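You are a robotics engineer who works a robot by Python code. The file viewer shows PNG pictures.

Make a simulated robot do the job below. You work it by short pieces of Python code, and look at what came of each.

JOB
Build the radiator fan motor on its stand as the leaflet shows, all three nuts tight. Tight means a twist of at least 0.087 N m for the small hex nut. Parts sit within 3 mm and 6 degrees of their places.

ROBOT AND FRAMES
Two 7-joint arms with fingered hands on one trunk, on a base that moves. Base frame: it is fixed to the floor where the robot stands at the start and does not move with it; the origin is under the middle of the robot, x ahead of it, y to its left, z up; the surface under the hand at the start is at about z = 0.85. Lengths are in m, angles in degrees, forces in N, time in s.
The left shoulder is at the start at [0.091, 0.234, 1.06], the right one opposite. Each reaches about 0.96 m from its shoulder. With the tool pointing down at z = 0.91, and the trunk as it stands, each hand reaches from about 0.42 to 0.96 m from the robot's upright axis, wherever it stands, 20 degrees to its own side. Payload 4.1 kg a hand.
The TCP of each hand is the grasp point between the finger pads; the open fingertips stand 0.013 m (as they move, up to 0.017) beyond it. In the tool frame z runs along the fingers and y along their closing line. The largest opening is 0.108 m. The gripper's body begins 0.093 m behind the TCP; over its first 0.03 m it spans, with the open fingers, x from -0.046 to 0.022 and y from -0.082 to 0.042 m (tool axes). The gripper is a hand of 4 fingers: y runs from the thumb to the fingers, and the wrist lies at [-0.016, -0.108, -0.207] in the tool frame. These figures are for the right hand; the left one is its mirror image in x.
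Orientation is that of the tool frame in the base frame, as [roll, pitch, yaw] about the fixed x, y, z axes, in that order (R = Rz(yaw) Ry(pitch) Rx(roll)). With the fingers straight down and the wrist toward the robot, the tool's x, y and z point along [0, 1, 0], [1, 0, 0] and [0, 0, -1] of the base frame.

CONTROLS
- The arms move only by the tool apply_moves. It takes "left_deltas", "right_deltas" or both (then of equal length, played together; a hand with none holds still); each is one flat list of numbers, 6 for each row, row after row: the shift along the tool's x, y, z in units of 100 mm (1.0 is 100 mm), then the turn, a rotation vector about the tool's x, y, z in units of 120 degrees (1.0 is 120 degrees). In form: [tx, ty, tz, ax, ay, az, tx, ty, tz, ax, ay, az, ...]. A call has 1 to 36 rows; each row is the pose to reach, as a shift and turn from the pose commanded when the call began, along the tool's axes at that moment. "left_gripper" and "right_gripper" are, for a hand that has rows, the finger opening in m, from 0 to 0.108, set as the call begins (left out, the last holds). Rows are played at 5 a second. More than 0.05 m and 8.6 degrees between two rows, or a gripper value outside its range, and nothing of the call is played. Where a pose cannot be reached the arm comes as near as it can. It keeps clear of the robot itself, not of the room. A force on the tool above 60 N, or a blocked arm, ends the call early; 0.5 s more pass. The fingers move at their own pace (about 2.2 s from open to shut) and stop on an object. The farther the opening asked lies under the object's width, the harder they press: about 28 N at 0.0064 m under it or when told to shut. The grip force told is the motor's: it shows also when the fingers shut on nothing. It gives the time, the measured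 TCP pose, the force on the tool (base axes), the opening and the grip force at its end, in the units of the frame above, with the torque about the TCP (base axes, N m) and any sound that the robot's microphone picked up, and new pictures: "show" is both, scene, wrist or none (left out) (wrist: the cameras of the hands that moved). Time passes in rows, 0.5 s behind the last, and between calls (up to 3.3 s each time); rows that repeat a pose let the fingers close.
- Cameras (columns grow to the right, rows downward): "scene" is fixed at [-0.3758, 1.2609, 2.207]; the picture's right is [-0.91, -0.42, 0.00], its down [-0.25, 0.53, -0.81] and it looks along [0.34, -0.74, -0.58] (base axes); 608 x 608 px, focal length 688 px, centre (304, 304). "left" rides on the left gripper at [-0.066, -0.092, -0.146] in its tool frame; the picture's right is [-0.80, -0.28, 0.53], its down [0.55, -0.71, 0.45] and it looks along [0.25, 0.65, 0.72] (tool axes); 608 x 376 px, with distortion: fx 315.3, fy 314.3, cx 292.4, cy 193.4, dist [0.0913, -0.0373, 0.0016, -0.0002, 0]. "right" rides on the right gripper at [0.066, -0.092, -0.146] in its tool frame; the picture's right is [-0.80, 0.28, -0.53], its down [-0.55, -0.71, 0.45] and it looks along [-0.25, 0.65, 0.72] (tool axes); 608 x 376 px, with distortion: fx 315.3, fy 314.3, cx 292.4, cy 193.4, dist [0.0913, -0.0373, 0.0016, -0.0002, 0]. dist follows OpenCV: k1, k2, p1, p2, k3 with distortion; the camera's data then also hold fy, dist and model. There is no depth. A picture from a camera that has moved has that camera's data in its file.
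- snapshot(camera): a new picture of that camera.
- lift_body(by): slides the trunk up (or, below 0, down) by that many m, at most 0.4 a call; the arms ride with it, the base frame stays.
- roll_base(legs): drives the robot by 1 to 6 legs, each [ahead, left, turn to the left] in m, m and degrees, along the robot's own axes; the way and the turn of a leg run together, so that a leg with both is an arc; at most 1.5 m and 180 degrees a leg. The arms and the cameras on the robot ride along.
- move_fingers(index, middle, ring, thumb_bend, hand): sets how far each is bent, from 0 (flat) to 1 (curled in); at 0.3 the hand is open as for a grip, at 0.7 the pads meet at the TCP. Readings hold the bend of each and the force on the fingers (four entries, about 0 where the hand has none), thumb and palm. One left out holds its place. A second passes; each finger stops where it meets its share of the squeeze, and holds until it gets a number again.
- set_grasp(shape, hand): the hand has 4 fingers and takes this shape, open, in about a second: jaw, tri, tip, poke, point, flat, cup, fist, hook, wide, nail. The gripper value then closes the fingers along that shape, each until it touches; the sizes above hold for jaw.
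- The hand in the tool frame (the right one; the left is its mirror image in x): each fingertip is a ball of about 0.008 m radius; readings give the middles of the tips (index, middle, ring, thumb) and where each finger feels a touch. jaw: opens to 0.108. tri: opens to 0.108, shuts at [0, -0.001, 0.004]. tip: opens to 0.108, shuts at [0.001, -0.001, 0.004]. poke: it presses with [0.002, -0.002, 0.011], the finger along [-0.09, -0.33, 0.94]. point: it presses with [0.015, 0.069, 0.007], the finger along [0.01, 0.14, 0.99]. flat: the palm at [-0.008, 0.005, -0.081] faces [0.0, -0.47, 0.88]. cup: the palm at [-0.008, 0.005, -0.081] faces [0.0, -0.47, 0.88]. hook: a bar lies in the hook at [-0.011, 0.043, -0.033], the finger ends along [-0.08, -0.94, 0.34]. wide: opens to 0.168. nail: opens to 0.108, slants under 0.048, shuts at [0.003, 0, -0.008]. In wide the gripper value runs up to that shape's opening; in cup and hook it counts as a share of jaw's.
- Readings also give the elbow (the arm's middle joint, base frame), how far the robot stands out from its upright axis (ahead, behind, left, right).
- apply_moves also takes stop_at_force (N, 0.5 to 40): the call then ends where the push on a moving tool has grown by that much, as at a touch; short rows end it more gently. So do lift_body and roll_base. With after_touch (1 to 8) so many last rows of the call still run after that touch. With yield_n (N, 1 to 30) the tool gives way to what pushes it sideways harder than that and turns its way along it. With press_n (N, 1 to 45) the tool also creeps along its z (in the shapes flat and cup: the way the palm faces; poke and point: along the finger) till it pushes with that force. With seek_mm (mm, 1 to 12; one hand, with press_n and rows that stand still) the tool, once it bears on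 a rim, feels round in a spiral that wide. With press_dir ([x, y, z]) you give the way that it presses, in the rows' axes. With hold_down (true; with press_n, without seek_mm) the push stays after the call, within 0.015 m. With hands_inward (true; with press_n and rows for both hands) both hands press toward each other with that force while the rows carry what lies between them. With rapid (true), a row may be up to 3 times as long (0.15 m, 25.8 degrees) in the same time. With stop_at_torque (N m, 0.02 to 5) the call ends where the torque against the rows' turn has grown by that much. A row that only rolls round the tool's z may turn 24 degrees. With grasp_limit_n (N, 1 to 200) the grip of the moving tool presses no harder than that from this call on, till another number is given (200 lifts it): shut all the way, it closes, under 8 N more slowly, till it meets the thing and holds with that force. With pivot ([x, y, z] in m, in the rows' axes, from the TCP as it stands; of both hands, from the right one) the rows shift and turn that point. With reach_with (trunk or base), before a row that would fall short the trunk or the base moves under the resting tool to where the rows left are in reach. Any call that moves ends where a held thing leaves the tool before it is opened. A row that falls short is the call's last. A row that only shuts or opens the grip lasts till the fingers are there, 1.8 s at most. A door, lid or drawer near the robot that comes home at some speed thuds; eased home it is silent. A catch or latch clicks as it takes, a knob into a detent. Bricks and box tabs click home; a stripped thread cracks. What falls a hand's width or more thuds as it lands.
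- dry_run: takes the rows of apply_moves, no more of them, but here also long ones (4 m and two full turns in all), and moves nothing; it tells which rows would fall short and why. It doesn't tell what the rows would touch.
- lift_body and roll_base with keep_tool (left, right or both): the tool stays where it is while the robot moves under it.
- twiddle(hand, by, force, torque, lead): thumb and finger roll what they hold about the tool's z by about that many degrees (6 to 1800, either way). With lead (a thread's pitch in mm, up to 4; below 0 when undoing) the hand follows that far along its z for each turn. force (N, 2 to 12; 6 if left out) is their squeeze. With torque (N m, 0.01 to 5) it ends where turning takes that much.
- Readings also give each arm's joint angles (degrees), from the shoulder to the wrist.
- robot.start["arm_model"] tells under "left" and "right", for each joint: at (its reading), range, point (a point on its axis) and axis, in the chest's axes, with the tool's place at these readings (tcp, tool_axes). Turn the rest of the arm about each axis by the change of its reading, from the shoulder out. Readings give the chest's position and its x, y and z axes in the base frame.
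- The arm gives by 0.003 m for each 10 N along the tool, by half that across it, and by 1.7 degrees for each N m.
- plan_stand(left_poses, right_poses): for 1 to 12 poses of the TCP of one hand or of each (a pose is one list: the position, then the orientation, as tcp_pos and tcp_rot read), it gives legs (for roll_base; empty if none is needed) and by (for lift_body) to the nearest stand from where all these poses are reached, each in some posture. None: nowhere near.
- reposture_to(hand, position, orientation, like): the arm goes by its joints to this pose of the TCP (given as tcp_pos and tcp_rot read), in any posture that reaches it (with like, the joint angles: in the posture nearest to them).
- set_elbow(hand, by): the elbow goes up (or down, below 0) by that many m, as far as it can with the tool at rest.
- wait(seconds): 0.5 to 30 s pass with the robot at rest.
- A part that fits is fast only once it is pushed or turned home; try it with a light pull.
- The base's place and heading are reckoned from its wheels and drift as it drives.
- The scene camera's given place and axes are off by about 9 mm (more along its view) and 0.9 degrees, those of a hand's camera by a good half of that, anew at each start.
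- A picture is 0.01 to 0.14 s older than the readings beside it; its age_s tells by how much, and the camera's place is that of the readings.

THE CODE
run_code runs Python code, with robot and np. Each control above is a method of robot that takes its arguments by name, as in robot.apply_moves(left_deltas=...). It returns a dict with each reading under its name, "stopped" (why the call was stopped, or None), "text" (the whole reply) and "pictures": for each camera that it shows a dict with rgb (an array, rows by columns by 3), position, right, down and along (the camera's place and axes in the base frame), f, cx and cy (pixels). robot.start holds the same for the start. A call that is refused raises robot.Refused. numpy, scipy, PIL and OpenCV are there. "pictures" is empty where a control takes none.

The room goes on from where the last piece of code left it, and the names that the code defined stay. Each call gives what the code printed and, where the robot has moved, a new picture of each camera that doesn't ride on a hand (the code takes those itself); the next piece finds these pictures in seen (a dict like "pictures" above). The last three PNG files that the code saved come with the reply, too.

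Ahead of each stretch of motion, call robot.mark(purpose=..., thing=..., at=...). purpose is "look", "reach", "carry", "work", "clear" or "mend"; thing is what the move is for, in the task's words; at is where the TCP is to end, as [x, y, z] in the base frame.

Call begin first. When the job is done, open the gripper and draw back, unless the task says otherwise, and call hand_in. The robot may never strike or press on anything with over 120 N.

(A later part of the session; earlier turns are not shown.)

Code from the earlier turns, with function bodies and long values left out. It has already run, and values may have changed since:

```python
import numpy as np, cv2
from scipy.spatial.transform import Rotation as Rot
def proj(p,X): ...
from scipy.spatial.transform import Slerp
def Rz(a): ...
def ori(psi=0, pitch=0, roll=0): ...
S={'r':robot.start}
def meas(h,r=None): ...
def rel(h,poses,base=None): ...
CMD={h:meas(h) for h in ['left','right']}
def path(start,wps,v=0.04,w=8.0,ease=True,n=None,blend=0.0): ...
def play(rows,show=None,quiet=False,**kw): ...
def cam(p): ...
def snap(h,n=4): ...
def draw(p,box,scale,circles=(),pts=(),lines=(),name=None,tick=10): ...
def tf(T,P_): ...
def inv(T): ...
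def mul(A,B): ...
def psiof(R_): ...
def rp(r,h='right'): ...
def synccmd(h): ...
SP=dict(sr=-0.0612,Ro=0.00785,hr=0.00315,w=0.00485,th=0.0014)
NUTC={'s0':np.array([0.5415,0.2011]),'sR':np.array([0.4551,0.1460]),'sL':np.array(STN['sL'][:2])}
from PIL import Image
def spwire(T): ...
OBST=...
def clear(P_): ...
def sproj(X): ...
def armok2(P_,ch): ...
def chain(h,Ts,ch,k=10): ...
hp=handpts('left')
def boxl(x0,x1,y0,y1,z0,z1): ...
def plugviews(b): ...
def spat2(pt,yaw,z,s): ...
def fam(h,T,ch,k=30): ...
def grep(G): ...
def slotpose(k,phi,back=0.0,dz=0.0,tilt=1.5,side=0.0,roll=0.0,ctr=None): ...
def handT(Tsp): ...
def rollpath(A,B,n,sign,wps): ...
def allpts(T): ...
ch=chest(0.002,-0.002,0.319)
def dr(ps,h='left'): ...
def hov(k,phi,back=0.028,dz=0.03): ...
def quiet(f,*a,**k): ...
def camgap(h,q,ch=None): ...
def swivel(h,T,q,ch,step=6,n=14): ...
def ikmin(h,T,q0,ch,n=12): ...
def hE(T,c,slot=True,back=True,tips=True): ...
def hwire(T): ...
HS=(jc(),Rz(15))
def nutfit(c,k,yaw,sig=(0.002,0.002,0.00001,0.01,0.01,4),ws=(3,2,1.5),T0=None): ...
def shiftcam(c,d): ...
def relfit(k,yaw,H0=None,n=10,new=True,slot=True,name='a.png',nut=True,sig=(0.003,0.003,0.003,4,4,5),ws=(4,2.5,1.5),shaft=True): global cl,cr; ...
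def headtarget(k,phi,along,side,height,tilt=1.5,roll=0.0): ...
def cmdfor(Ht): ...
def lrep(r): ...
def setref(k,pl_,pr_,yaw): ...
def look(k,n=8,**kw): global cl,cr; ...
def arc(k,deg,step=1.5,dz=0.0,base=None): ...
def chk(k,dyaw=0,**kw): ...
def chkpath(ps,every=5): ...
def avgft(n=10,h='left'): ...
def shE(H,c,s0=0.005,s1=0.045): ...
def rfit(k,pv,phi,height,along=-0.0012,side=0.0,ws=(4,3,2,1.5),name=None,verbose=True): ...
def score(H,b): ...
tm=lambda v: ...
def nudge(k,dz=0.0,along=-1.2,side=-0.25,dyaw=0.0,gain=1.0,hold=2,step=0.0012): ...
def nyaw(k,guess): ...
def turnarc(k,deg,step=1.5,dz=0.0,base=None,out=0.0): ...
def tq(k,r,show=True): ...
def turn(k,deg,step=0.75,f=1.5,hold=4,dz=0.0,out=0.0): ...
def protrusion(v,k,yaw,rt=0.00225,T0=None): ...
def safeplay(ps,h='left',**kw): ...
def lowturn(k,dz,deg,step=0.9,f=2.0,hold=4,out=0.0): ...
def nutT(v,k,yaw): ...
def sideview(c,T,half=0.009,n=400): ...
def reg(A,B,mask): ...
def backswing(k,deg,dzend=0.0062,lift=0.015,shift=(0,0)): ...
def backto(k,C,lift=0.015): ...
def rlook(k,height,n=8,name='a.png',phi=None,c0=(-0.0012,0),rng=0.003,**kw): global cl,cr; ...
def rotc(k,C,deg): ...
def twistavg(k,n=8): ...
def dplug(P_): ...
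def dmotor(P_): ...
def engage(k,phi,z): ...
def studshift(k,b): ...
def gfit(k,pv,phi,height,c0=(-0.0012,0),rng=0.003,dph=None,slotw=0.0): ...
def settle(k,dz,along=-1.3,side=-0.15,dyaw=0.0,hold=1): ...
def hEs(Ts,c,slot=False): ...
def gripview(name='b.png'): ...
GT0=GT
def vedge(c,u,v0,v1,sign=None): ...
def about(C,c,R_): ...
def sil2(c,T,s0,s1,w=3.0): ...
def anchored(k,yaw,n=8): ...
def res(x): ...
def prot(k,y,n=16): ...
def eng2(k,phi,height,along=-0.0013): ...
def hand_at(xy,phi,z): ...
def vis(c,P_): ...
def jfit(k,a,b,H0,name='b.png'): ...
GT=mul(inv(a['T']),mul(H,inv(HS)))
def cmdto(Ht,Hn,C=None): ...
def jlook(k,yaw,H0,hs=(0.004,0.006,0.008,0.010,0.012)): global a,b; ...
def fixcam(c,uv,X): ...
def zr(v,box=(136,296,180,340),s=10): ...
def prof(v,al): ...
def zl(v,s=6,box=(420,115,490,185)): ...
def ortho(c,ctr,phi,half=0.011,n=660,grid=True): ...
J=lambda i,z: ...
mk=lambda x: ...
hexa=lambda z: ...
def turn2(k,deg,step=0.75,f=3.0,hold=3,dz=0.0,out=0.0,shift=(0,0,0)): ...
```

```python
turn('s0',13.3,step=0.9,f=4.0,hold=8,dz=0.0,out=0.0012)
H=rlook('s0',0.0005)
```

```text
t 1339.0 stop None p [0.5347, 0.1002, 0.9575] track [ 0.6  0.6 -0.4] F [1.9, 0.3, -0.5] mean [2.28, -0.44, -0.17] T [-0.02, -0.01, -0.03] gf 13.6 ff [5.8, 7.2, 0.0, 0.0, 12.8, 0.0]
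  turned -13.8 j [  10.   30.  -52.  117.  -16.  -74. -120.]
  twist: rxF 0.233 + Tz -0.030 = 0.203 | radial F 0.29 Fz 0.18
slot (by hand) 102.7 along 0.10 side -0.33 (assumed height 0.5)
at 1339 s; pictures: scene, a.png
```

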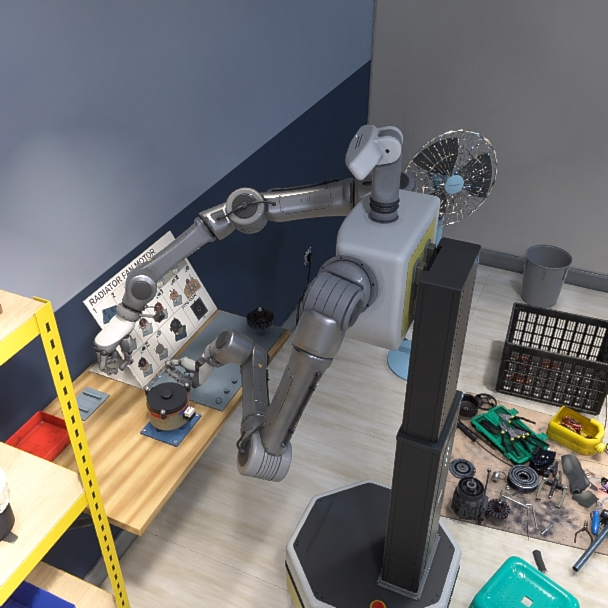

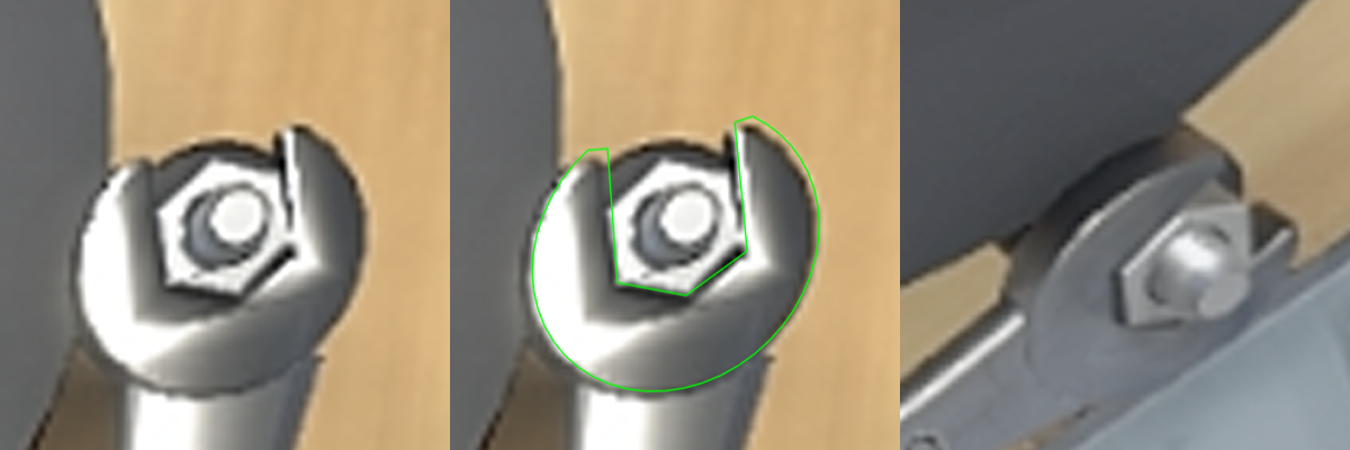

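```python
tw=twistavg('s0',5)
r=S['r']; print({k:v for k,v in r.items() if k.startswith('left_') and k not in ('left_joint angles',)})
pl=snap('left',6); pr=snap('right',6)
Image.fromarray(np.vstack([(255*(cam(pl)['rgb']/255.)**0.7).astype(np.uint8),cam(pr)['rgb']])).resize((1064,1316),Image.BICUBIC).save('a.png')
print('clear',clear(tf(meas('left',r),hp)))
cr=cam(pr); print(nyaw('s0',21-63))
```

```text
F [ 2.05 -0.51 -0.12] +- [0.13 0.08 0.13] T [0.022 0.002 0.006] +- [0.004 0.005 0.006]
twist 0.216 (rxF 0.210, Tz 0.006)
{'left_tcp_pos': [0.5347, 0.1002, 0.9575], 'left_tcp_rot': [-95.9, 3.1, -92.2], 'left_force': [2.4, -0.8, 0.3], 'left_mean force': [1.94, -0.3, -0.51], 'left_wrist_torque': [0.01, 0.01, 0.0], 'left_opening': 0.0, 'left_gripper_force': 13.7, 'left_shape': 'tri', 'left_bend': [0.7, 0.71, 1.0, 0.69], 'left_finger forces': [6.7, 6.6, 0.1, 0.0, 13.0, 0.0], 'left_fingertips': [[-0.0103, 0.0045, 0.0041], [0.0094, 0.0045, 0.0034], [0.027, -0.0052, -0.0709], [-0.0008, -0.01, 0.0032]], 'left_touch': [[-0.0099, 0.0004, 0.004], [0.0091, -0.0005, 0.0041], None, [-0.001, -0.0042, 0.0032]], 'left_elbow': [0.1248, 0.3327, 1.0306]}
clear 0.009195878496616613
nut flats at 46.9 raw -43.1
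-43.081245354096396
at 1342 s; pictures: scene, a.png
```

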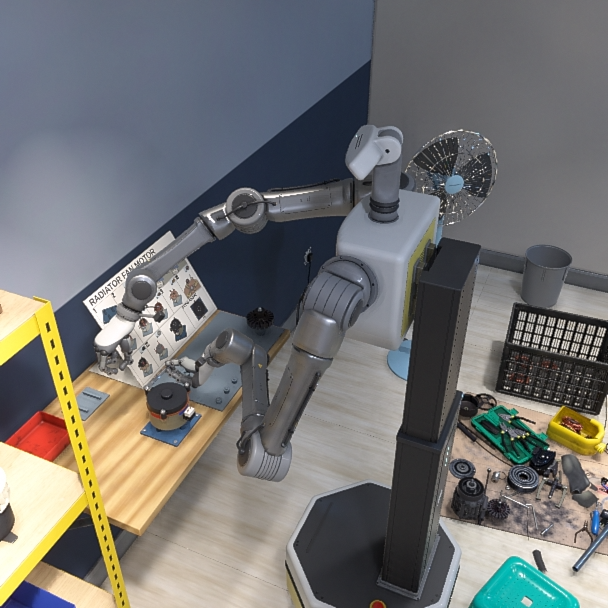

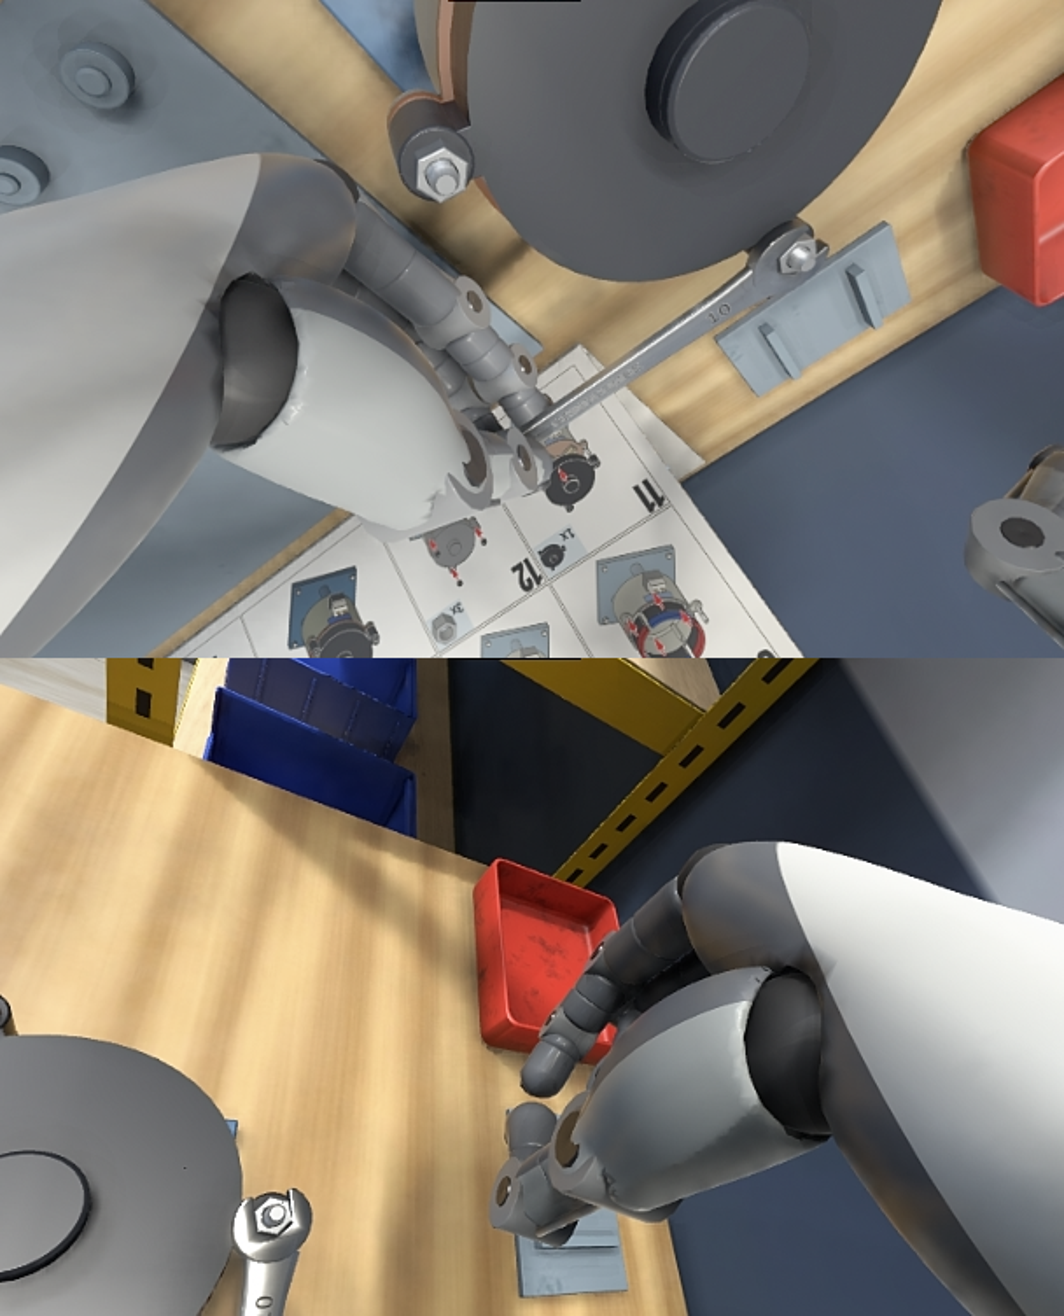

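```python
print(OBST); print(hp.shape,hp.min(0),hp.max(0))
for z0 in np.arange(0.015,-0.22,-0.015):
    m=(hp[:,2]<=z0)&(hp[:,2]>z0-0.015)
    if m.any(): print('%.3f'%z0,hp[m].min(0)[:2].round(3),hp[m].max(0)[:2].round(3))
print([j['range'] for j in robot.start['arm_model']['left']['joints']] if 'joints' in robot.start['arm_model']['left'] else robot.start['arm_model']['left'])
print(GT0,GT,HS,SP)
print({k:v for k,v in S['r'].items() if 'chest' in k or k.startswith('right_')})
```

```text
[((0.4814, 0.2009), 0.056, 0.968), ((np.float64(0.5415), np.float64(0.2011)), 0.008, 0.967), ((np.float64(0.4551), np.float64(0.146)), 0.008, 0.967), ((np.float64(0.4548776473719013), np.float64(0.2556268316413516)), 0.008, 0.967), ((0.405, 0.2), 0.018, 0.942), ((0.42, 0.2), 0.016, 0.942), ((np.float64(0.5318), np.float64(0.0402)), 0.013, 0.889), ((0.44, 0.56), 0.03, 2.0), ((0.438, -0.25), 0.05, 0.95)]
(210, 3) [-0.091 -0.117 -0.171] [0.051 0.05  0.012]
0.015 [-0.018 -0.025] [0.018 0.03 ]
0.000 [-0.018 -0.025] [0.018 0.03 ]
-0.015 [-0.025 -0.056] [0.051 0.05 ]
-0.045 [-0.025 -0.056] [0.051 0.05 ]
-0.060 [-0.025 -0.056] [0.051 0.05 ]
-0.075 [-0.025 -0.056] [0.051 0.05 ]
-0.090 [-0.025 -0.056] [0.051 0.05 ]
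-0.120 [-0.091 -0.117] [0.051 0.05 ]
-0.135 [-0.025 -0.056] [0.051 0.05 ]
-0.165 [-0.091 -0.117] [-0.041 -0.067]
{'at': [77.27, 63.31, -25.98, 113.12, 75.52, -110.95, 56.01], 'range': [[-66.0, 170.0], [-23.0, 147.0], [-147.0, 147.0], [2.0, 144.0], [-164.0, 164.0], [-115.0, 115.0], [-172.0, 172.0]], 'point': [[0.0657, 0.1658, 0.0006], [0.0869, 0.2344, 0.0168], [0.1645, 0.3186, 0.0248], [0.3615, 0.4986, 0.0651], [0.4082, 0.4316, 0.1391], [0.4955, 0.2942, 0.3069], [0.5289, 0.2942, 0.2632]], 'axis': [[0.0012, -0.9554, -0.2954], [0.2166, -0.2882, 0.9328], [-0.6758, -0.7338, -0.0698], [0.5385, -0.4268, -0.7266], [-0.1975, 0.7743, -0.6012], [-0.6585, -0.5591, -0.5037], [-0.6075, -0.0001, 0.7943]], 'slides': [False, False, False, False, False, False, False], 'tcp': [0.6052, 0.278, 0.1007], 'tool_axes': [[0.0, 1.0, 0.0001], [1.0, 0.0, 0.0072], [0.0072, 0.0001, -1.0]]}
(array([-0.03734515,  0.00349778,  0.01083479]), array([[-0.99800233,  0.01703065, -0.06083835],
       [ 0.06203684,  0.08204301, -0.99469612],
       [-0.01194896, -0.99648327, -0.08293564]])) (array([-0.03730439,  0.00067458,  0.00103345]), array([[-0.99145708, -0.03571074, -0.12544957],
       [ 0.12064593,  0.11445879, -0.98607492],
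       [ 0.04957227, -0.99278594, -0.10917262]])) (array([0.0621, 0.0017, 0.    ]), array([[ 0.96592583, -0.25881905,  0.        ],
       [ 0.25881905,  0.96592583,  0.        ],
       [ 0.        ,  0.        ,  1.        ]])) {'sr': -0.0612, 'Ro': 0.00785, 'hr': 0.00315, 'w': 0.00485, 'th': 0.0014}
{'right_tcp_pos': [0.6047, 0.2228, 1.015], 'right_tcp_rot': [179.9, -0.5, 155.1], 'right_force': [0.7, -0.6, 0.3], 'right_mean force': [0.15, 0.0, 0.3], 'right_wrist_torque': [0.03, 0.01, -0.03], 'right_opening': 0.0054, 'right_gripper_force': 0.1, 'right_shape': 'nail', 'right_bend': [0.73, 0.93, 0.95, 0.3], 'right_finger forces': [0.0, 0.0, 0.1, 0.1, 0.0, 0.1], 'right_fingertips': [[0.0034, 0.0098, -0.0067], [-0.0088, -0.0037, -0.0509], [-0.0271, -0.0066, -0.06], [0.0018, -0.0116, -0.009]], 'right_joint angles': [93.6, -3.7, -118.7, 38.1, -31.4, 26.4, 149.4], 'right_elbow': [0.3985, -0.1476, 1.3464], 'chest position': [-0.035, -0.07, 1.3656], 'chest axes': [[1.0, -0.0009, -0.0042], [0.0009, 1.0, -0.0016], [0.0042, 0.0016, 1.0]]}
at 1342 s; pictures: none, as the robot has not moved
```

```python
print(ch)
# refined hand outline (tool frame, left hand, tri nearly shut)
def handpts(op=0.0):
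    P_=[]
    for x in (-0.019,0.0,0.019):
        for y,z in ((0.012+op,0.004),(0.005+op,0.012),(0.022+op*0.8,-0.018),(0.036+op*0.6,-0.04),(0.044+op*0.3,-0.06)): P_.append((x,y,z))
    for x in (-0.025,0.0,0.025,0.051):
        for y,z in ((0.044,-0.07),(0.044,-0.093),(0.025,-0.115),(0.0,-0.13),(-0.03,-0.145),(-0.056,-0.09),(-0.082,-0.11)): P_.append((x,y,z))
    for y,z in ((0.04,-0.05),(0.0,-0.055)): P_.append((0.04,y,z))
    for x in (-0.012,0.012):
        for y,z in ((-0.018-op,0.004),(-0.03-op,-0.02),(-0.05,-0.05)): P_.append((x,y,z))
    w=np.array([0.016,-0.108,-0.207]); cc=np.array([-0.066,-0.092,-0.146])
    for d in np.vstack([np.eye(3),-np.eye(3)]): P_+= [tuple(w+0.05*d),tuple(cc+0.03*d)]
    return np.array(P_)
HP=handpts(0.0)
# spanner in hand now: from nut position
Tn=meas('left',S['r']); print('jaw in tool',(tf(inv(Tn),np.r_[NUTC['s0'],0.9595])*1000).round(1))
GN=(np.array([-0.0374,0.0003,0.0013]),None)
ex=np.array([-1,0.06,0.0]); ex/=np.linalg.norm(ex); ez=np.array([0,-1,-0.095]); ez-=ex*(ez@ex); ez/=np.linalg.norm(ez); GN=(GN[0],np.c_[ex,np.cross(ez,ex),ez])
print('model jaw',(tf(mul(GN,HS),[0,0,0])*1000).round(1))
def layT(cx,cy,d,rho,pitch=3.5,z=0.0125):
    Rs=Rz(d)@Rot.from_euler('y',pitch,degrees=True).as_matrix()@Rot.from_euler('x',rho,degrees=True).as_matrix()
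    return mul((np.array([cx,cy,0.851+z]),Rs),inv(GN))
q0=np.array(S['r']['left_joint angles'],float)
for rho in (30,40,50,60):
  for d in (71,80,88):
    for cx,cy in ((0.60,0.2),(0.615,0.195),(0.615,0.18),(0.625,0.19)):
        T=layT(cx,cy,d,rho); q,m,P_=ikmin('left',T,q0,ch,40); W=tf(T,HP)
        print(rho,d,cx,cy,'clear %.3f'%clear(W),'low %.3f'%(W[:,2].min()-0.851),'q',q.round(),'m %.0f'%m,'arm %.3f'%armok2(P_,ch),'cam %.3f'%camgap('left',q,ch))
```

```text
(array([-0.0356, -0.0715,  1.3646]), array([[1., 0., 0.],
       [0., 1., 0.],
       [0., 0., 1.]]))
jaw in tool [[-101.     3.2    3.3]]
model jaw [[-99.4   4.2  -0.4]]
30 71 0.6 0.2 clear -0.051 low 0.002 q [  26.   43.  -51.  103.   38.  -70. -146.] m 26 arm 0.055 cam 0.104
30 71 0.615 0.195 clear -0.037 low 0.002 q [  28.   42.  -51.  100.   39.  -69. -147.] m 25 arm 0.055 cam 0.104
30 71 0.615 0.18 clear -0.031 low 0.002 q [  28.   40.  -52.  100.   38.  -71. -146.] m 26 arm 0.055 cam 0.103
30 71 0.625 0.19 clear -0.027 low 0.002 q [  29.   41.  -52.   98.   39.  -69. -148.] m 24 arm 0.055 cam 0.104
30 80 0.6 0.2 clear -0.042 low 0.002 q [  24.   38.  -48.  102.   33.  -74. -139.] m 33 arm 0.055 cam 0.102
30 80 0.615 0.195 clear -0.031 low 0.002 q [  26.   37.  -48.   99.   34.  -74. -140.] m 32 arm 0.055 cam 0.102
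30 80 0.615 0.18 clear -0.030 low 0.002 q [  27.   35.  -48.   99.   32.  -75. -139.] m 33 arm 0.055 cam 0.102
30 80 0.625 0.19 clear -0.022 low 0.002 q [  28.   36.  -48.   97.   34.  -74. -140.] m 32 arm 0.055 cam 0.102
30 88 0.6 0.2 clear -0.046 low 0.002 q [  24.   34.  -45.  100.   29.  -78. -133.] m 37 arm 0.055 cam 0.099
30 88 0.615 0.195 clear -0.030 low 0.002 q [  26.   33.  -46.   97.   29.  -78. -134.] m 37 arm 0.055 cam 0.099
30 88 0.615 0.18 clear -0.021 low 0.002 q [  26.   31.  -46.   97.   28.  -79. -133.] m 36 arm 0.056 cam 0.099
30 88 0.625 0.19 clear -0.019 low 0.002 q [  27.   32.  -46.   95.   30.  -77. -134.] m 38 arm 0.055 cam 0.100
40 71 0.6 0.2 clear -0.041 low 0.002 q [  30.   40.  -50.   99.   46.  -81. -150.] m 22 arm 0.071 cam 0.103
40 71 0.615 0.195 clear -0.028 low 0.002 q [  32.   39.  -50.   96.   47.  -80. -151.] m 21 arm 0.071 cam 0.103
40 71 0.615 0.18 clear -0.023 low 0.002 q [  32.   37.  -50.   96.   46.  -81. -150.] m 22 arm 0.071 cam 0.103
40 71 0.625 0.19 clear -0.017 low 0.002 q [  33.   38.  -50.   94.   47.  -80. -152.] m 20 arm 0.072 cam 0.103
40 80 0.6 0.2 clear -0.036 low 0.002 q [  29.   37.  -46.   98.   42.  -84. -143.] m 29 arm 0.071 cam 0.101
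40 80 0.615 0.195 clear -0.021 low 0.002 q [  31.   35.  -47.   95.   43.  -84. -144.] m 28 arm 0.071 cam 0.101
40 80 0.615 0.18 clear -0.020 low 0.002 q [  31.   34.  -47.   94.   42.  -84. -143.] m 29 arm 0.073 cam 0.101
40 80 0.625 0.19 clear -0.012 low 0.002 q [  32.   34.  -47.   92.   43.  -83. -144.] m 28 arm 0.073 cam 0.101
40 88 0.6 0.2 clear -0.037 low 0.002 q [  28.   33.  -43.   96.   39.  -87. -137.] m 28 arm 0.071 cam 0.097
40 88 0.615 0.195 clear -0.021 low 0.002 q [  30.   32.  -44.   93.   39.  -86. -138.] m 29 arm 0.071 cam 0.098
40 88 0.615 0.18 clear -0.014 low 0.002 q [  31.   30.  -44.   92.   38.  -87. -137.] m 28 arm 0.070 cam 0.097
40 88 0.625 0.19 clear -0.010 low 0.002 q [  32.   31.  -44.   90.   40.  -86. -138.] m 29 arm 0.072 cam 0.098
50 71 0.6 0.2 clear -0.034 low 0.002 q [  35.   37.  -49.   93.   53.  -91. -153.] m 19 arm 0.082 cam 0.102
50 71 0.615 0.195 clear -0.018 low 0.002 q [  37.   36.  -49.   90.   53.  -90. -154.] m 18 arm 0.086 cam 0.103
50 71 0.615 0.18 clear -0.013 low 0.002 q [  37.   34.  -49.   89.   52.  -91. -153.] m 19 arm 0.085 cam 0.102
50 71 0.625 0.19 clear -0.008 low 0.002 q [  38.   35.  -49.   87.   54.  -90. -155.] m 17 arm 0.086 cam 0.103
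50 80 0.6 0.2 clear -0.028 low 0.002 q [  34.   34.  -45.   91.   50.  -93. -146.] m 22 arm 0.083 cam 0.100
50 80 0.615 0.195 clear -0.012 low 0.002 q [  36.   33.  -45.   88.   51.  -92. -147.] m 23 arm 0.083 cam 0.100
50 80 0.615 0.18 clear -0.011 low 0.002 q [  36.   31.  -45.   88.   50.  -93. -146.] m 22 arm 0.083 cam 0.100
50 80 0.625 0.19 clear -0.004 low 0.002 q [  37.   31.  -46.   85.   51.  -92. -148.] m 23 arm 0.084 cam 0.100
50 88 0.6 0.2 clear -0.027 low 0.002 q [  33.   31.  -42.   89.   48.  -95. -140.] m 20 arm 0.080 cam 0.096
50 88 0.615 0.195 clear -0.012 low 0.002 q [  35.   30.  -42.   86.   48.  -94. -141.] m 21 arm 0.081 cam 0.097
50 88 0.615 0.18 clear -0.006 low 0.002 q [  35.   28.  -42.   86.   47.  -94. -141.] m 21 arm 0.081 cam 0.096
50 88 0.625 0.19 clear -0.001 low 0.002 q [  37.   29.  -42.   83.   48.  -93. -142.] m 22 arm 0.081 cam 0.097
60 71 0.6 0.2 clear -0.024 low 0.001 q [  40.   33.  -48.   85.   58.  -99. -156.] m 16 arm 0.082 cam 0.101
60 71 0.615 0.195 clear -0.008 low 0.001 q [  42.   32.  -49.   81.   58.  -99. -158.] m 14 arm 0.068 cam 0.102
60 71 0.615 0.18 clear -0.004 low 0.001 q [  42.   30.  -49.   80.   58.  -99. -157.] m 15 arm 0.064 cam 0.102
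60 71 0.625 0.19 clear 0.003 low 0.001 q [  43.   30.  -49.   78.   58.  -98. -158.] m 14 arm 0.057 cam 0.102
60 80 0.6 0.2 clear -0.018 low 0.001 q [  39.   31.  -45.   82.   57. -101. -150.] m 14 arm 0.076 cam 0.099
60 80 0.615 0.195 clear -0.005 low 0.001 q [  41.   29.  -45.   78.   57. -100. -151.] m 15 arm 0.061 cam 0.100
60 80 0.615 0.18 clear -0.000 low 0.001 q [  41.   28.  -45.   78.   56. -100. -150.] m 15 arm 0.057 cam 0.099
60 80 0.625 0.19 clear -0.003 low 0.001 q [  42.   28.  -45.   75.   57.  -99. -152.] m 16 arm 0.051 cam 0.100
60 88 0.6 0.2 clear -0.017 low 0.001 q [  38.   28.  -41.   80.   55. -102. -144.] m 13 arm 0.070 cam 0.095
60 88 0.615 0.195 clear -0.001 low 0.001 q [  40.   27.  -42.   76.   55. -101. -145.] m 14 arm 0.056 cam 0.097
60 88 0.615 0.18 clear 0.003 low 0.001 q [  41.   25.  -42.   76.   54. -101. -144.] m 14 arm 0.052 cam 0.096
60 88 0.625 0.19 clear 0.006 low 0.001 q [  42.   26.  -42.   73.   55. -100. -146.] m 15 arm 0.045 cam 0.097
at 1342 s; pictures: none, as the robot has not moved
```

```python
cL=cam(pl); cR=cam(pr)
def gridview(c,x0,x1,y0,y1,z,n=4000):
    xs=np.arange(x1,x0,-1/n); ys=np.arange(y1,y0,-1/n); Y,X=np.meshgrid(ys,xs); P_=np.c_[X.ravel(),Y.ravel(),np.full(X.size,z)]
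    uv=proj(c,P_).astype(np.float32); im=cv2.remap(np.ascontiguousarray(c['rgb']),uv[:,0].reshape(X.shape),uv[:,1].reshape(X.shape),cv2.INTER_CUBIC)
    for x in np.arange(np.ceil(x0*50)/50,x1,0.02):
        i=int((x1-x)*n); cv2.line(im,(0,i),(im.shape[1],i),(0,255,0),1); cv2.putText(im,'%.2f'%x,(2,i-2),0,0.4,(255,0,0),1)
    for y in np.arange(np.ceil(y0*50)/50,y1,0.02):
        j=int((y1-y)*n); cv2.line(im,(j,0),(j,im.shape[0]),(0,255,0),1); cv2.putText(im,'%.2f'%y,(j+2,12),0,0.4,(255,0,0),1)
    return im
Image.fromarray(np.hstack([gridview(cL,0.54,0.74,0.07,0.31,0.851,2900),gridview(cR,0.54,0.74,0.07,0.31,0.851,2900)])).save('a.png')
```

```text
at 1342 s; pictures: a.png
```

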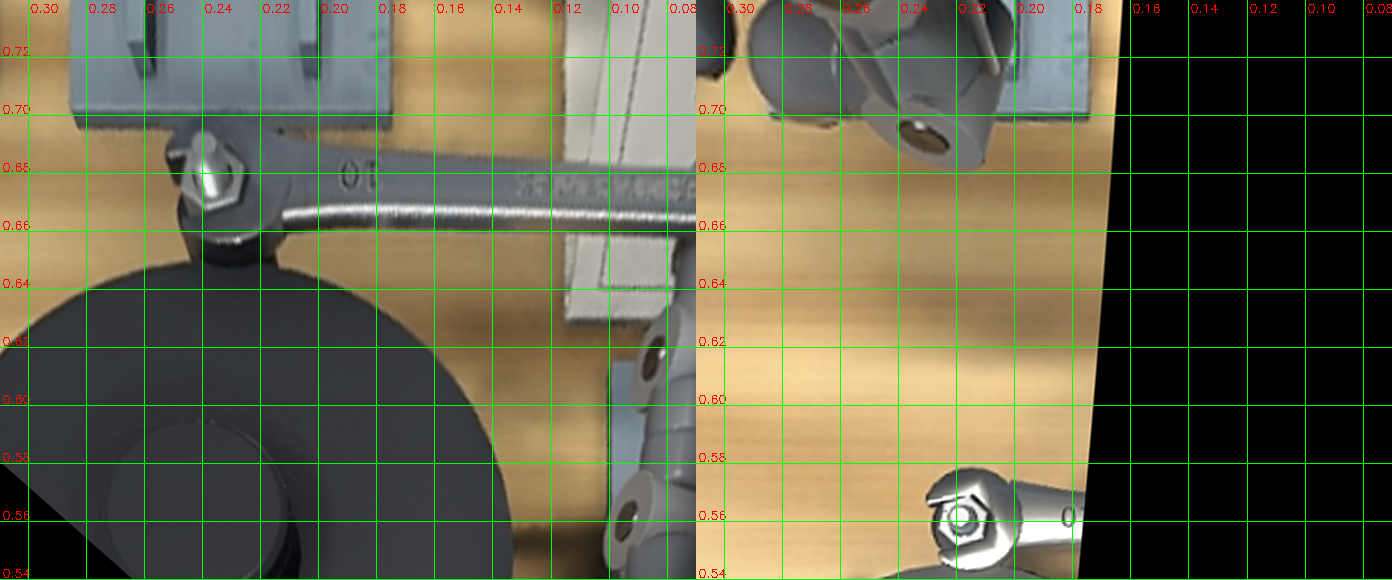

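```python
def dense(op):
    P_=[]
    prof=np.array([(0.005+op,0.012),(0.012+op,0.004),(0.022+op*0.8,-0.018),(0.036+op*0.6,-0.04),(0.044+op*0.3,-0.06),(0.044,-0.07),(0.044,-0.093),(0.025,-0.115),(0.0,-0.13),(-0.03,-0.145)])
    t=np.linspace(0,len(prof)-1,37); pr_=np.c_[np.interp(t,range(len(prof)),prof[:,0]),np.interp(t,range(len(prof)),prof[:,1])]
    for y,z in pr_:
        for x in np.linspace(-0.019 if z>-0.06 else -0.023,0.019 if z>-0.045 else 0.048,8): P_.append((x,y,z))
    return np.vstack([P_,handpts(op)[-24:]])
HD=dense(0.013)
def clear2(P_):
    d=[]
    for c,r_,top in (((0.4814,0.2009),0.0525,0.96),(NUTC['s0'],0.009,0.967),(NUTC['sR'],0.009,0.967)):
        dr_=np.linalg.norm(P_[:,:2]-c,axis=1)-r_; dz=P_[:,2]-top; d.append(np.where((dr_>0)&(dz>0),np.hypot(dr_,dz),np.maximum(dr_,dz)).min())
    lf=(0.628+(P_[:,2]-0.851)*0.42-P_[:,0])*0.92; lf=np.where(P_[:,1]<0.115,lf,np.hypot(np.maximum(lf,0),P_[:,1]-0.115)); d.append(lf.min())
    return np.array(d)
home=np.array([0.5936,0.2010]); u=lambda d:np.array([np.cos(np.radians(d)),np.sin(np.radians(d))])
res=[]
for rho in (50,55,60,65):
  best=None
  for d in np.arange(66,92,2):
    for cx in np.arange(0.605,0.645,0.002):
      for cy in np.arange(0.17,0.215,0.002):
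        c=np.array([cx,cy]); f=c+0.0065*u(d+90); e=[np.linalg.norm(f+s*u(d)-home-s*u(71)) for s in (-0.0612,0,0.062)]
        if best and max(e)>=best[0]: continue
        if np.linalg.norm(c-0.0612*u(d)-[0.628,0.115])<0.008+0.006 or (c-0.0612*u(d))[1]<0.115: continue
        T=layT(cx,cy,d,rho,2.5); cl_=clear2(tf(T,HD))
        if cl_.min()>0.007: best=(max(e),rho,d,cx,cy,np.round(e,3),cl_.round(3))
  print(best)
```

```text
(np.float64(0.04990646514923359), 50, np.int64(90), np.float64(0.629), np.float64(0.19400000000000003), array([0.05 , 0.03 , 0.009]), array([0.007, 0.007, 0.073, 0.024]))
(np.float64(0.044951649908941876), 55, np.int64(88), np.float64(0.625), np.float64(0.19000000000000003), array([0.045, 0.027, 0.01 ]), array([0.008, 0.008, 0.072, 0.023]))
(np.float64(0.03601233764882276), 60, np.int64(80), np.float64(0.619), np.float64(0.18000000000000002), array([0.036, 0.027, 0.02 ]), array([0.007, 0.007, 0.064, 0.01 ]))
(np.float64(0.03112670521238187), 65, np.int64(78), np.float64(0.613), np.float64(0.17800000000000002), array([0.031, 0.025, 0.02 ]), array([0.008, 0.007, 0.062, 0.01 ]))
at 1342 s; pictures: none, as the robot has not moved
```

```python
psL=turnarc('s0',-4.5,1.5); pe,Re=psL[-1]
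psL+=[(pe+[0,0,z],Re) for z in (0.0005,0.003,0.007,0.012,0.018,0.024,0.028)]
print(dr(psL))
print(CMD['right'][0],psiof(CMD['right'][1]))
for tgt in (((0.54,-0.09,1.10),60),((0.52,-0.10,1.12),50),((0.53,-0.08,1.08),70)):
    TR=(np.array(tgt[0]),ori(tgt[1]))
    psR=path(CMD['right'],[(CMD['right'][0]+[-0.005,-0.01,0.085],CMD['right'][1]),(np.array([0.56,0.05,1.13]),ori(62)),TR],0.035,8,blend=1.2)
    print(len(psR),dr(psR,'right'))
    cp=TR[0]+TR[1]@[0.066,-0.092,-0.146]; A=TR[1]@np.array([[-0.80,0.28,-0.53],[-0.55,-0.71,0.45],[-0.25,0.65,0.72]]).T
    for X in ((0.61,0.18,0.851),(0.48,0.2,0.96),(0.54,0.16,0.93)):
        v=(np.array(X)-cp)@A; print('   px',(v[:2]/v[2]*315+[292,193]).round(),'dist %.2f'%np.linalg.norm(v))
```

```text
every row is in reach
[0.605 0.222 1.015] 65.0
13 every row is in reach
   px [222. 142.] dist 0.54
   px [151.  54.] dist 0.44
   px [194. 110.] dist 0.45
13 every row is in reach
   px [200. 135.] dist 0.55
   px [119.  59.] dist 0.45
   px [170. 109.] dist 0.46
13 every row is in reach
   px [259. 156.] dist 0.53
   px [205.  62.] dist 0.44
   px [238. 119.] dist 0.44
at 1342 s; pictures: scene
```

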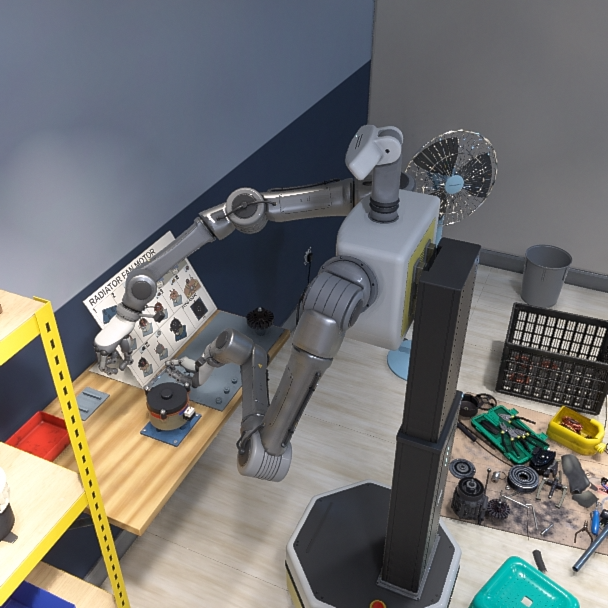

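```python
TR=(np.array([0.54,-0.09,1.10]),ori(60))
psR=path(CMD['right'],[(CMD['right'][0]+[-0.005,-0.01,0.085],CMD['right'][1]),(np.array([0.56,0.05,1.13]),ori(62)),TR],0.035,8,blend=1.2)
psL=turnarc('s0',-4.5,1.2); pe,Re=psL[-1]
psL+=[(pe+[0,0,z],Re) for z in (0.0003,0.002,0.005,0.009,0.014,0.019,0.024,0.028,0.030)]
print(len(psL),len(psR))
t=robot.dry_run(left_deltas=rel('left',psL),right_deltas=rel('right',psR))['text']; print(t); assert 'every row' in t and 'short' not in t
robot.mark(purpose='clear',thing='spanner off the tightened hex nut',at=[float(x) for x in psL[-1][0]])
r=play({'left':psL,'right':psR},quiet=True); lrep(r); rp(r)
pl=snap('left',6); pr=snap('right',6)
Image.fromarray(np.vstack([(255*(cam(pl)['rgb']/255.)**0.7).astype(np.uint8),cam(pr)['rgb']])).resize((1064,1316),Image.BICUBIC).save('a.png')
```

```text
13 13
every row is in reach
left fingertips at the last pose, as now bent (base frame): [[0.545, 0.11, 0.983], [0.546, 0.091, 0.983], [0.473, 0.069, 0.999], [0.546, 0.1, 0.998]]
right fingertips at the last pose, as now bent (base frame): [[0.542, -0.081, 1.106], [0.546, -0.099, 1.15], [0.56, -0.111, 1.159], [0.532, -0.099, 1.108]]
t 1345.4 stop None p [0.5416, 0.0985, 0.9887] track [-0.5 -0.8  0.8] F [0.3, -0.9, -0.1] mean None T [0.02, 0.0, -0.02] gf 13.1 ff [6.9, 6.5, 0.0, 0.0, 13.1, 0.0]
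t 1345.4 stop None p [ 0.5399 -0.0918  1.0992] psi 60.3 F [0.7, -0.8, 0.4] T [-0.03, 0.0, 0.01] open 0.0054 gf 0.0 ff [0.0, 0.0, 0.0, 0.0, 0.1, 0.0] 
   touch None tips [[0.0034, 0.0098, -0.0067], [0.0018, -0.0116, -0.009]] gap 21.4
at 1345 s; pictures: scene, a.png
```

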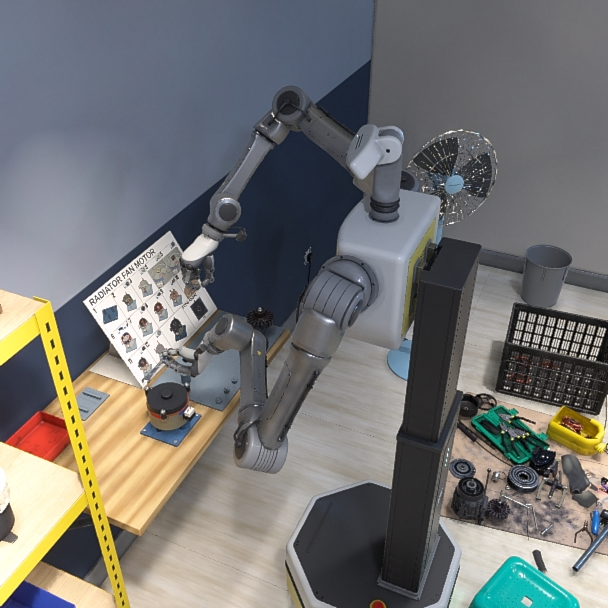

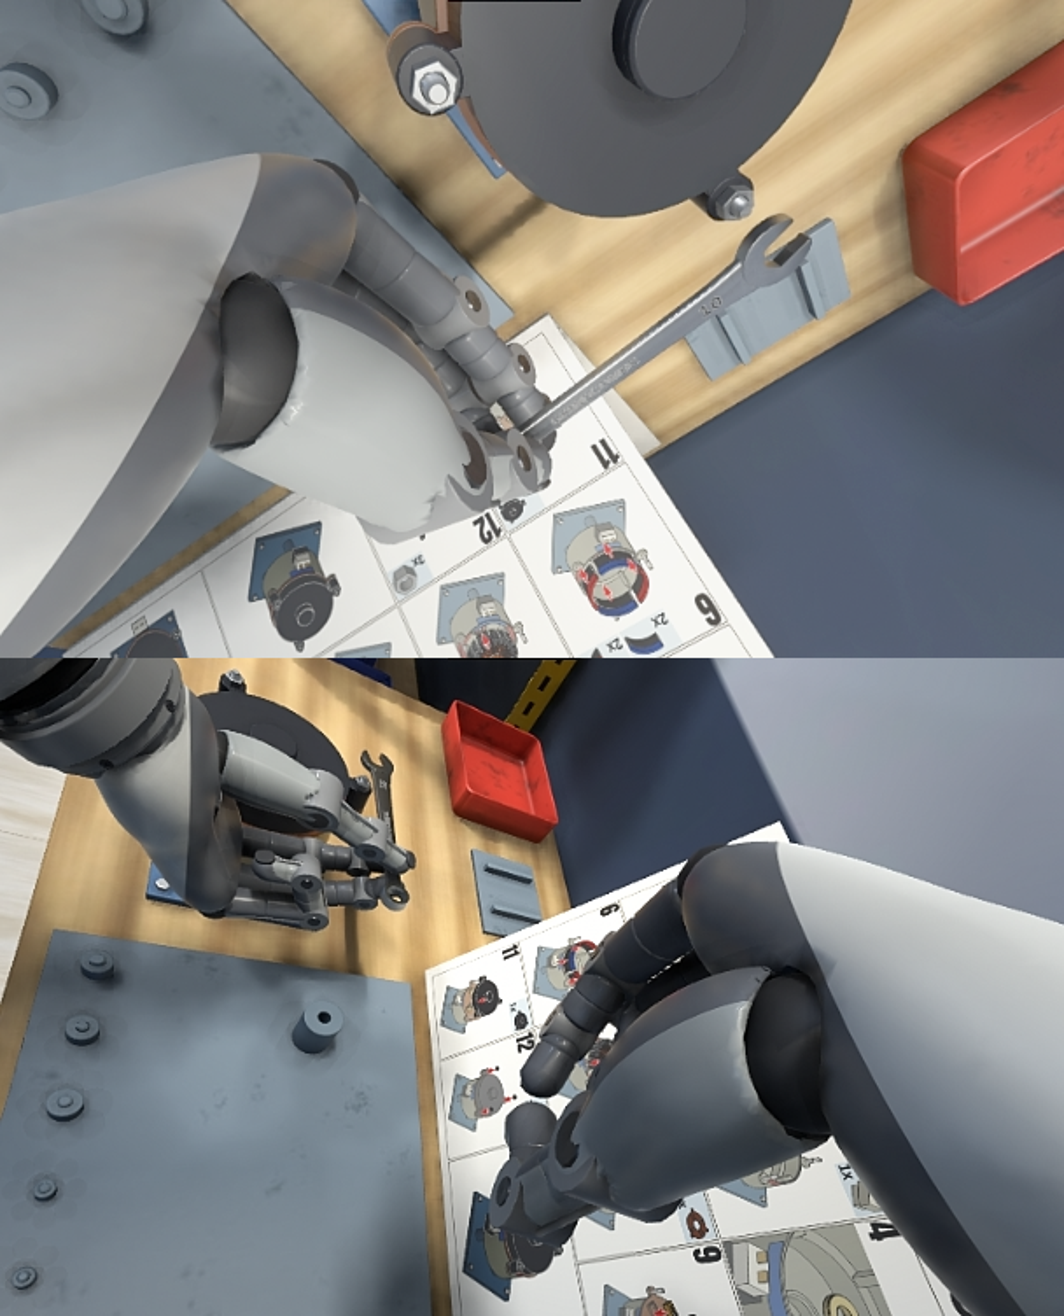

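```python
c=cam(pl); c['rgb']=(255*(c['rgb']/255.)**0.7).astype(np.uint8)
T=mul(c['T'],GN)
i0=draw(c,(280,110,490,270),5,lines=spwire(T)[3:],tick=10)
c2=cam(pr); c2['rgb']=(255*(c2['rgb']/255.)**0.7).astype(np.uint8)
i1=draw(c2,(180,40,260,200),5,lines=spwire(T),tick=10)
Image.fromarray(np.hstack([i0,i1])).save('a.png')
TL=layT(0.619,0.180,79,61,2.2); print(TL[0],Rot.from_matrix(TL[1]).as_euler('xyz',degrees=True),clear2(tf(TL,HD)))
up=lambda T,z,dx=0:(T[0]+[dx,0,z],T[1])
Rm=Slerp([0,1],Rot.from_matrix([CMD['left'][1],TL[1]]))
ps=path(CMD['left'],[(np.array([0.585,0.122,0.985]),Rm(0.45).as_matrix()),up(TL,0.075,0.008),up(TL,0.02,0.003)],0.018,5.0,blend=1.5)
print(len(ps),dr(ps))
q=np.array(S['r']['left_joint angles'],float)
SPP=np.array([[s,y,0] for s in np.linspace(-0.069,0.07,15) for y in (-0.01,0.012)])
for i,T in enumerate(ps):
    q,m,P_=ikmin('left',T,q,ch); print(i,T[0].round(3),'hand',clear2(tf(T,dense(0))).round(3),'sp',clear2(tf(mul(T,GN),SPP)).min().round(3),'q',q.round(),'elbow',P_[3].round(2))
```

```text
[0.60962525 0.14381666 0.86534936] [-156.35341974   -0.82472703 -104.14735125] [0.00818099 0.00612539 0.06377523 0.01013427]
17 every row is in reach
0 [0.546 0.101 0.988] hand [0.024 0.071 0.014 0.114] sp 0.022 q [  14.   28.  -50.  118.  -11.  -84. -121.] elbow [0.15 0.32 1.03]
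1 [0.554 0.105 0.987] hand [0.019 0.067 0.008 0.108] sp 0.024 q [  16.   28.  -48.  119.   -4.  -87. -123.] elbow [0.17 0.32 1.04]
2 [0.561 0.109 0.987] hand [0.015 0.063 0.008 0.101] sp 0.024 q [  19.   29.  -46.  119.    3.  -91. -126.] elbow [0.18 0.32 1.05]
3 [0.568 0.113 0.986] hand [0.014 0.058 0.016 0.095] sp 0.027 q [  21.   29.  -44.  118.   10.  -94. -128.] elbow [0.2  0.32 1.05]
4 [0.576 0.117 0.985] hand [0.017 0.053 0.026 0.088] sp 0.032 q [  24.   29.  -42.  117.   17.  -97. -131.] elbow [0.21 0.32 1.06]
5 [0.582 0.121 0.983] hand [0.02  0.049 0.034 0.082] sp 0.036 q [  26.   29.  -40.  115.   23. -100. -133.] elbow [0.23 0.32 1.07]
6 [0.588 0.124 0.979] hand [0.022 0.044 0.041 0.076] sp 0.041 q [  28.   29.  -38.  112.   29. -102. -135.] elbow [0.24 0.32 1.08]
7 [0.593 0.127 0.974] hand [0.023 0.039 0.048 0.071] sp 0.045 q [  30.   29.  -37.  109.   34. -104. -137.] elbow [0.25 0.32 1.09]
8 [0.598 0.131 0.968] hand [0.023 0.033 0.053 0.064] sp 0.049 q [  32.   28.  -36.  105.   38. -106. -139.] elbow [0.27 0.31 1.09]
9 [0.602 0.134 0.961] hand [0.023 0.028 0.059 0.056] sp 0.054 q [  35.   28.  -36.  101.   43. -108. -141.] elbow [0.28 0.31 1.1 ]
10 [0.607 0.137 0.955] hand [0.025 0.023 0.066 0.049] sp 0.051 q [  37.   28.  -35.   96.   46. -110. -144.] elbow [0.29 0.3  1.11]
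11 [0.611 0.14  0.948] hand [0.028 0.02  0.072 0.042] sp 0.046 q [  40.   27.  -36.   91.   50. -112. -147.] elbow [0.31 0.29 1.12]
12 [0.614 0.142 0.939] hand [0.029 0.018 0.077 0.036] sp 0.041 q [  42.   26.  -36.   84.   53. -113. -149.] elbow [0.32 0.28 1.13]
13 [0.615 0.143 0.926] hand [0.026 0.015 0.075 0.031] sp 0.035 q [  42.   25.  -37.   81.   53. -112. -151.] elbow [0.32 0.28 1.13]
14 [0.615 0.144 0.911] hand [0.019 0.009 0.07  0.026] sp 0.03 q [  42.   25.  -38.   80.   52. -110. -152.] elbow [0.32 0.28 1.13]
15 [0.613 0.144 0.893] hand [0.012 0.006 0.067 0.022] sp 0.025 q [  41.   24.  -39.   78.   51. -108. -153.] elbow [0.32 0.27 1.12]
16 [0.613 0.144 0.885] hand [0.011 0.006 0.067 0.02 ] sp 0.022 q [  41.   24.  -39.   77.   51. -107. -153.] elbow [0.31 0.27 1.12]
at 1345 s; pictures: scene, a.png
```

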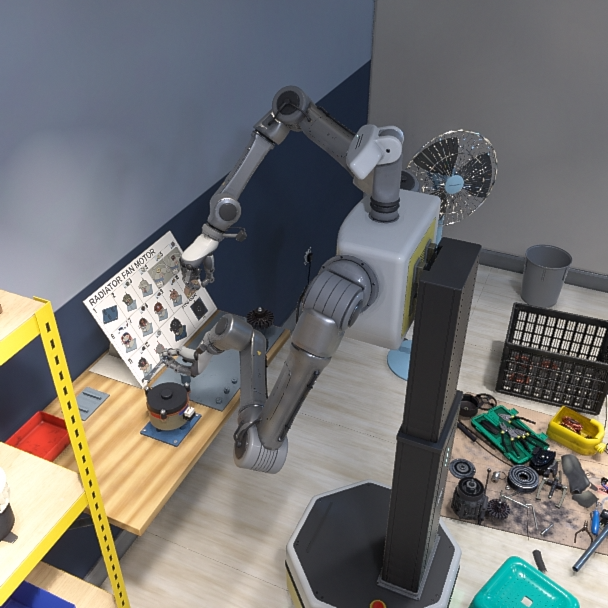

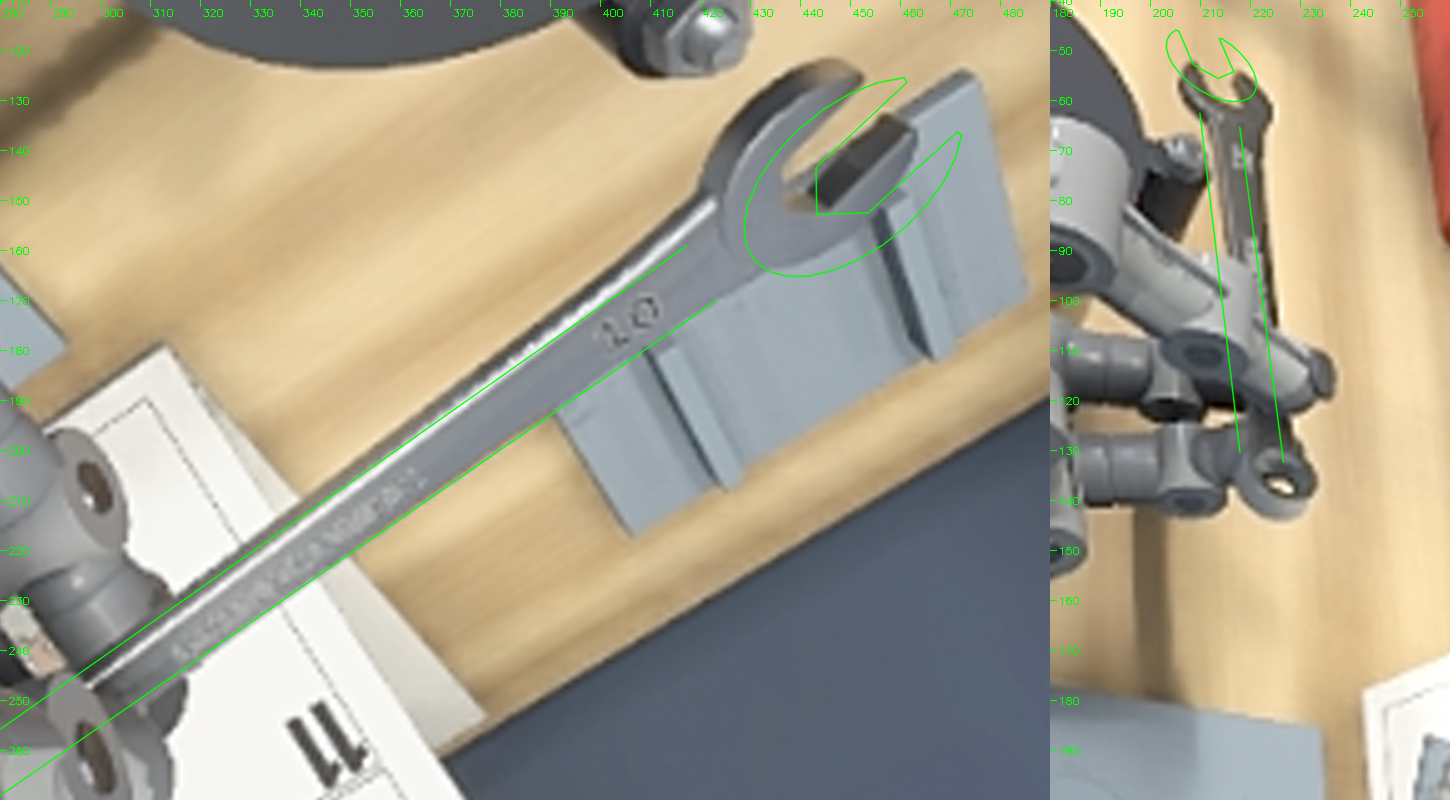

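```python
ps=path(CMD['left'],[(np.array([0.58,0.118,0.994]),Rm(0.35).as_matrix()),(TL[0]+[0.012,-0.002,0.08],Rm(0.88).as_matrix()),up(TL,0.032,0.006)],0.018,5.0,blend=1.3)
q=np.array(S['r']['left_joint angles'],float); mn=[]
for i,T in enumerate(ps):
    q,m,P_=ikmin('left',T,q,ch); mn.append((clear2(tf(T,dense(0))).min().round(3),int(m)))
print(len(ps),mn); assert min(a for a,b in mn)>0.007
robot.mark(purpose='carry',thing='spanner back to its place',at=[float(x) for x in TL[0]])
r=safeplay(ps+[ps[-1]]); print(np.round(r['left_joint angles']))
pl=snap('left',6); pr=snap('right',6)
Image.fromarray(np.vstack([(255*(cam(pl)['rgb']/255.)**0.7).astype(np.uint8),cam(pr)['rgb']])).resize((1064,1316),Image.BICUBIC).save('a.png')
```

```text
15 [(np.float64(0.014), 25), (np.float64(0.008), 24), (np.float64(0.013), 23), (np.float64(0.019), 20), (np.float64(0.022), 17), (np.float64(0.023), 15), (np.float64(0.023), 13), (np.float64(0.022), 11), (np.float64(0.023), 9), (np.float64(0.024), 7), (np.float64(0.02), 6), (np.float64(0.018), 5), (np.float64(0.013), 5), (np.float64(0.008), 6), (np.float64(0.007), 6)]
Traceback (most recent call last):
  File "code723", line 5, in <module>
    print(len(ps),mn); assert min(a for a,b in mn)>0.007
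                              ^^^^^^^^^^^^^^^^^^^^^^^^^^
AssertionError
at 1345 s; pictures: none, as the robot has not moved
```

```python
ps=path(CMD['left'],[(np.array([0.58,0.118,0.995]),Rm(0.35).as_matrix()),(TL[0]+[0.014,-0.002,0.08],Rm(0.88).as_matrix()),up(TL,0.032,0.009)],0.018,5.0,blend=1.3)
mn=[clear2(tf(T,dense(0))).min() for T in ps]; print(np.round(mn,3)); assert min(mn)>0.007
robot.mark(purpose='carry',thing='spanner back to its place',at=[float(x) for x in TL[0]])
r=safeplay(ps+[ps[-1]]); print(np.round(r['left_joint angles']))
pl=snap('left',6); pr=snap('right',6)
Image.fromarray(np.vstack([(255*(cam(pl)['rgb']/255.)**0.7).astype(np.uint8),cam(pr)['rgb']])).resize((1064,1316),Image.BICUBIC).save('a.png')
```

```text
[0.014 0.008 0.014 0.02  0.023 0.024 0.023 0.023 0.024 0.024 0.021 0.019
 0.014 0.009 0.008]
t 1349.1 stop None p [0.6195, 0.1423, 0.8982] track [ 0.9 -1.5  0.9] F [-0.3, 0.5, 0.2] mean None T [-0.02, -0.02, 0.0] gf 14.7 ff [6.7, 7.2, 0.0, 0.0, 13.8, 0.0]
[  48.   33.  -54.   81.   65.  -99. -146.]
at 1349 s; pictures: scene, a.png
```

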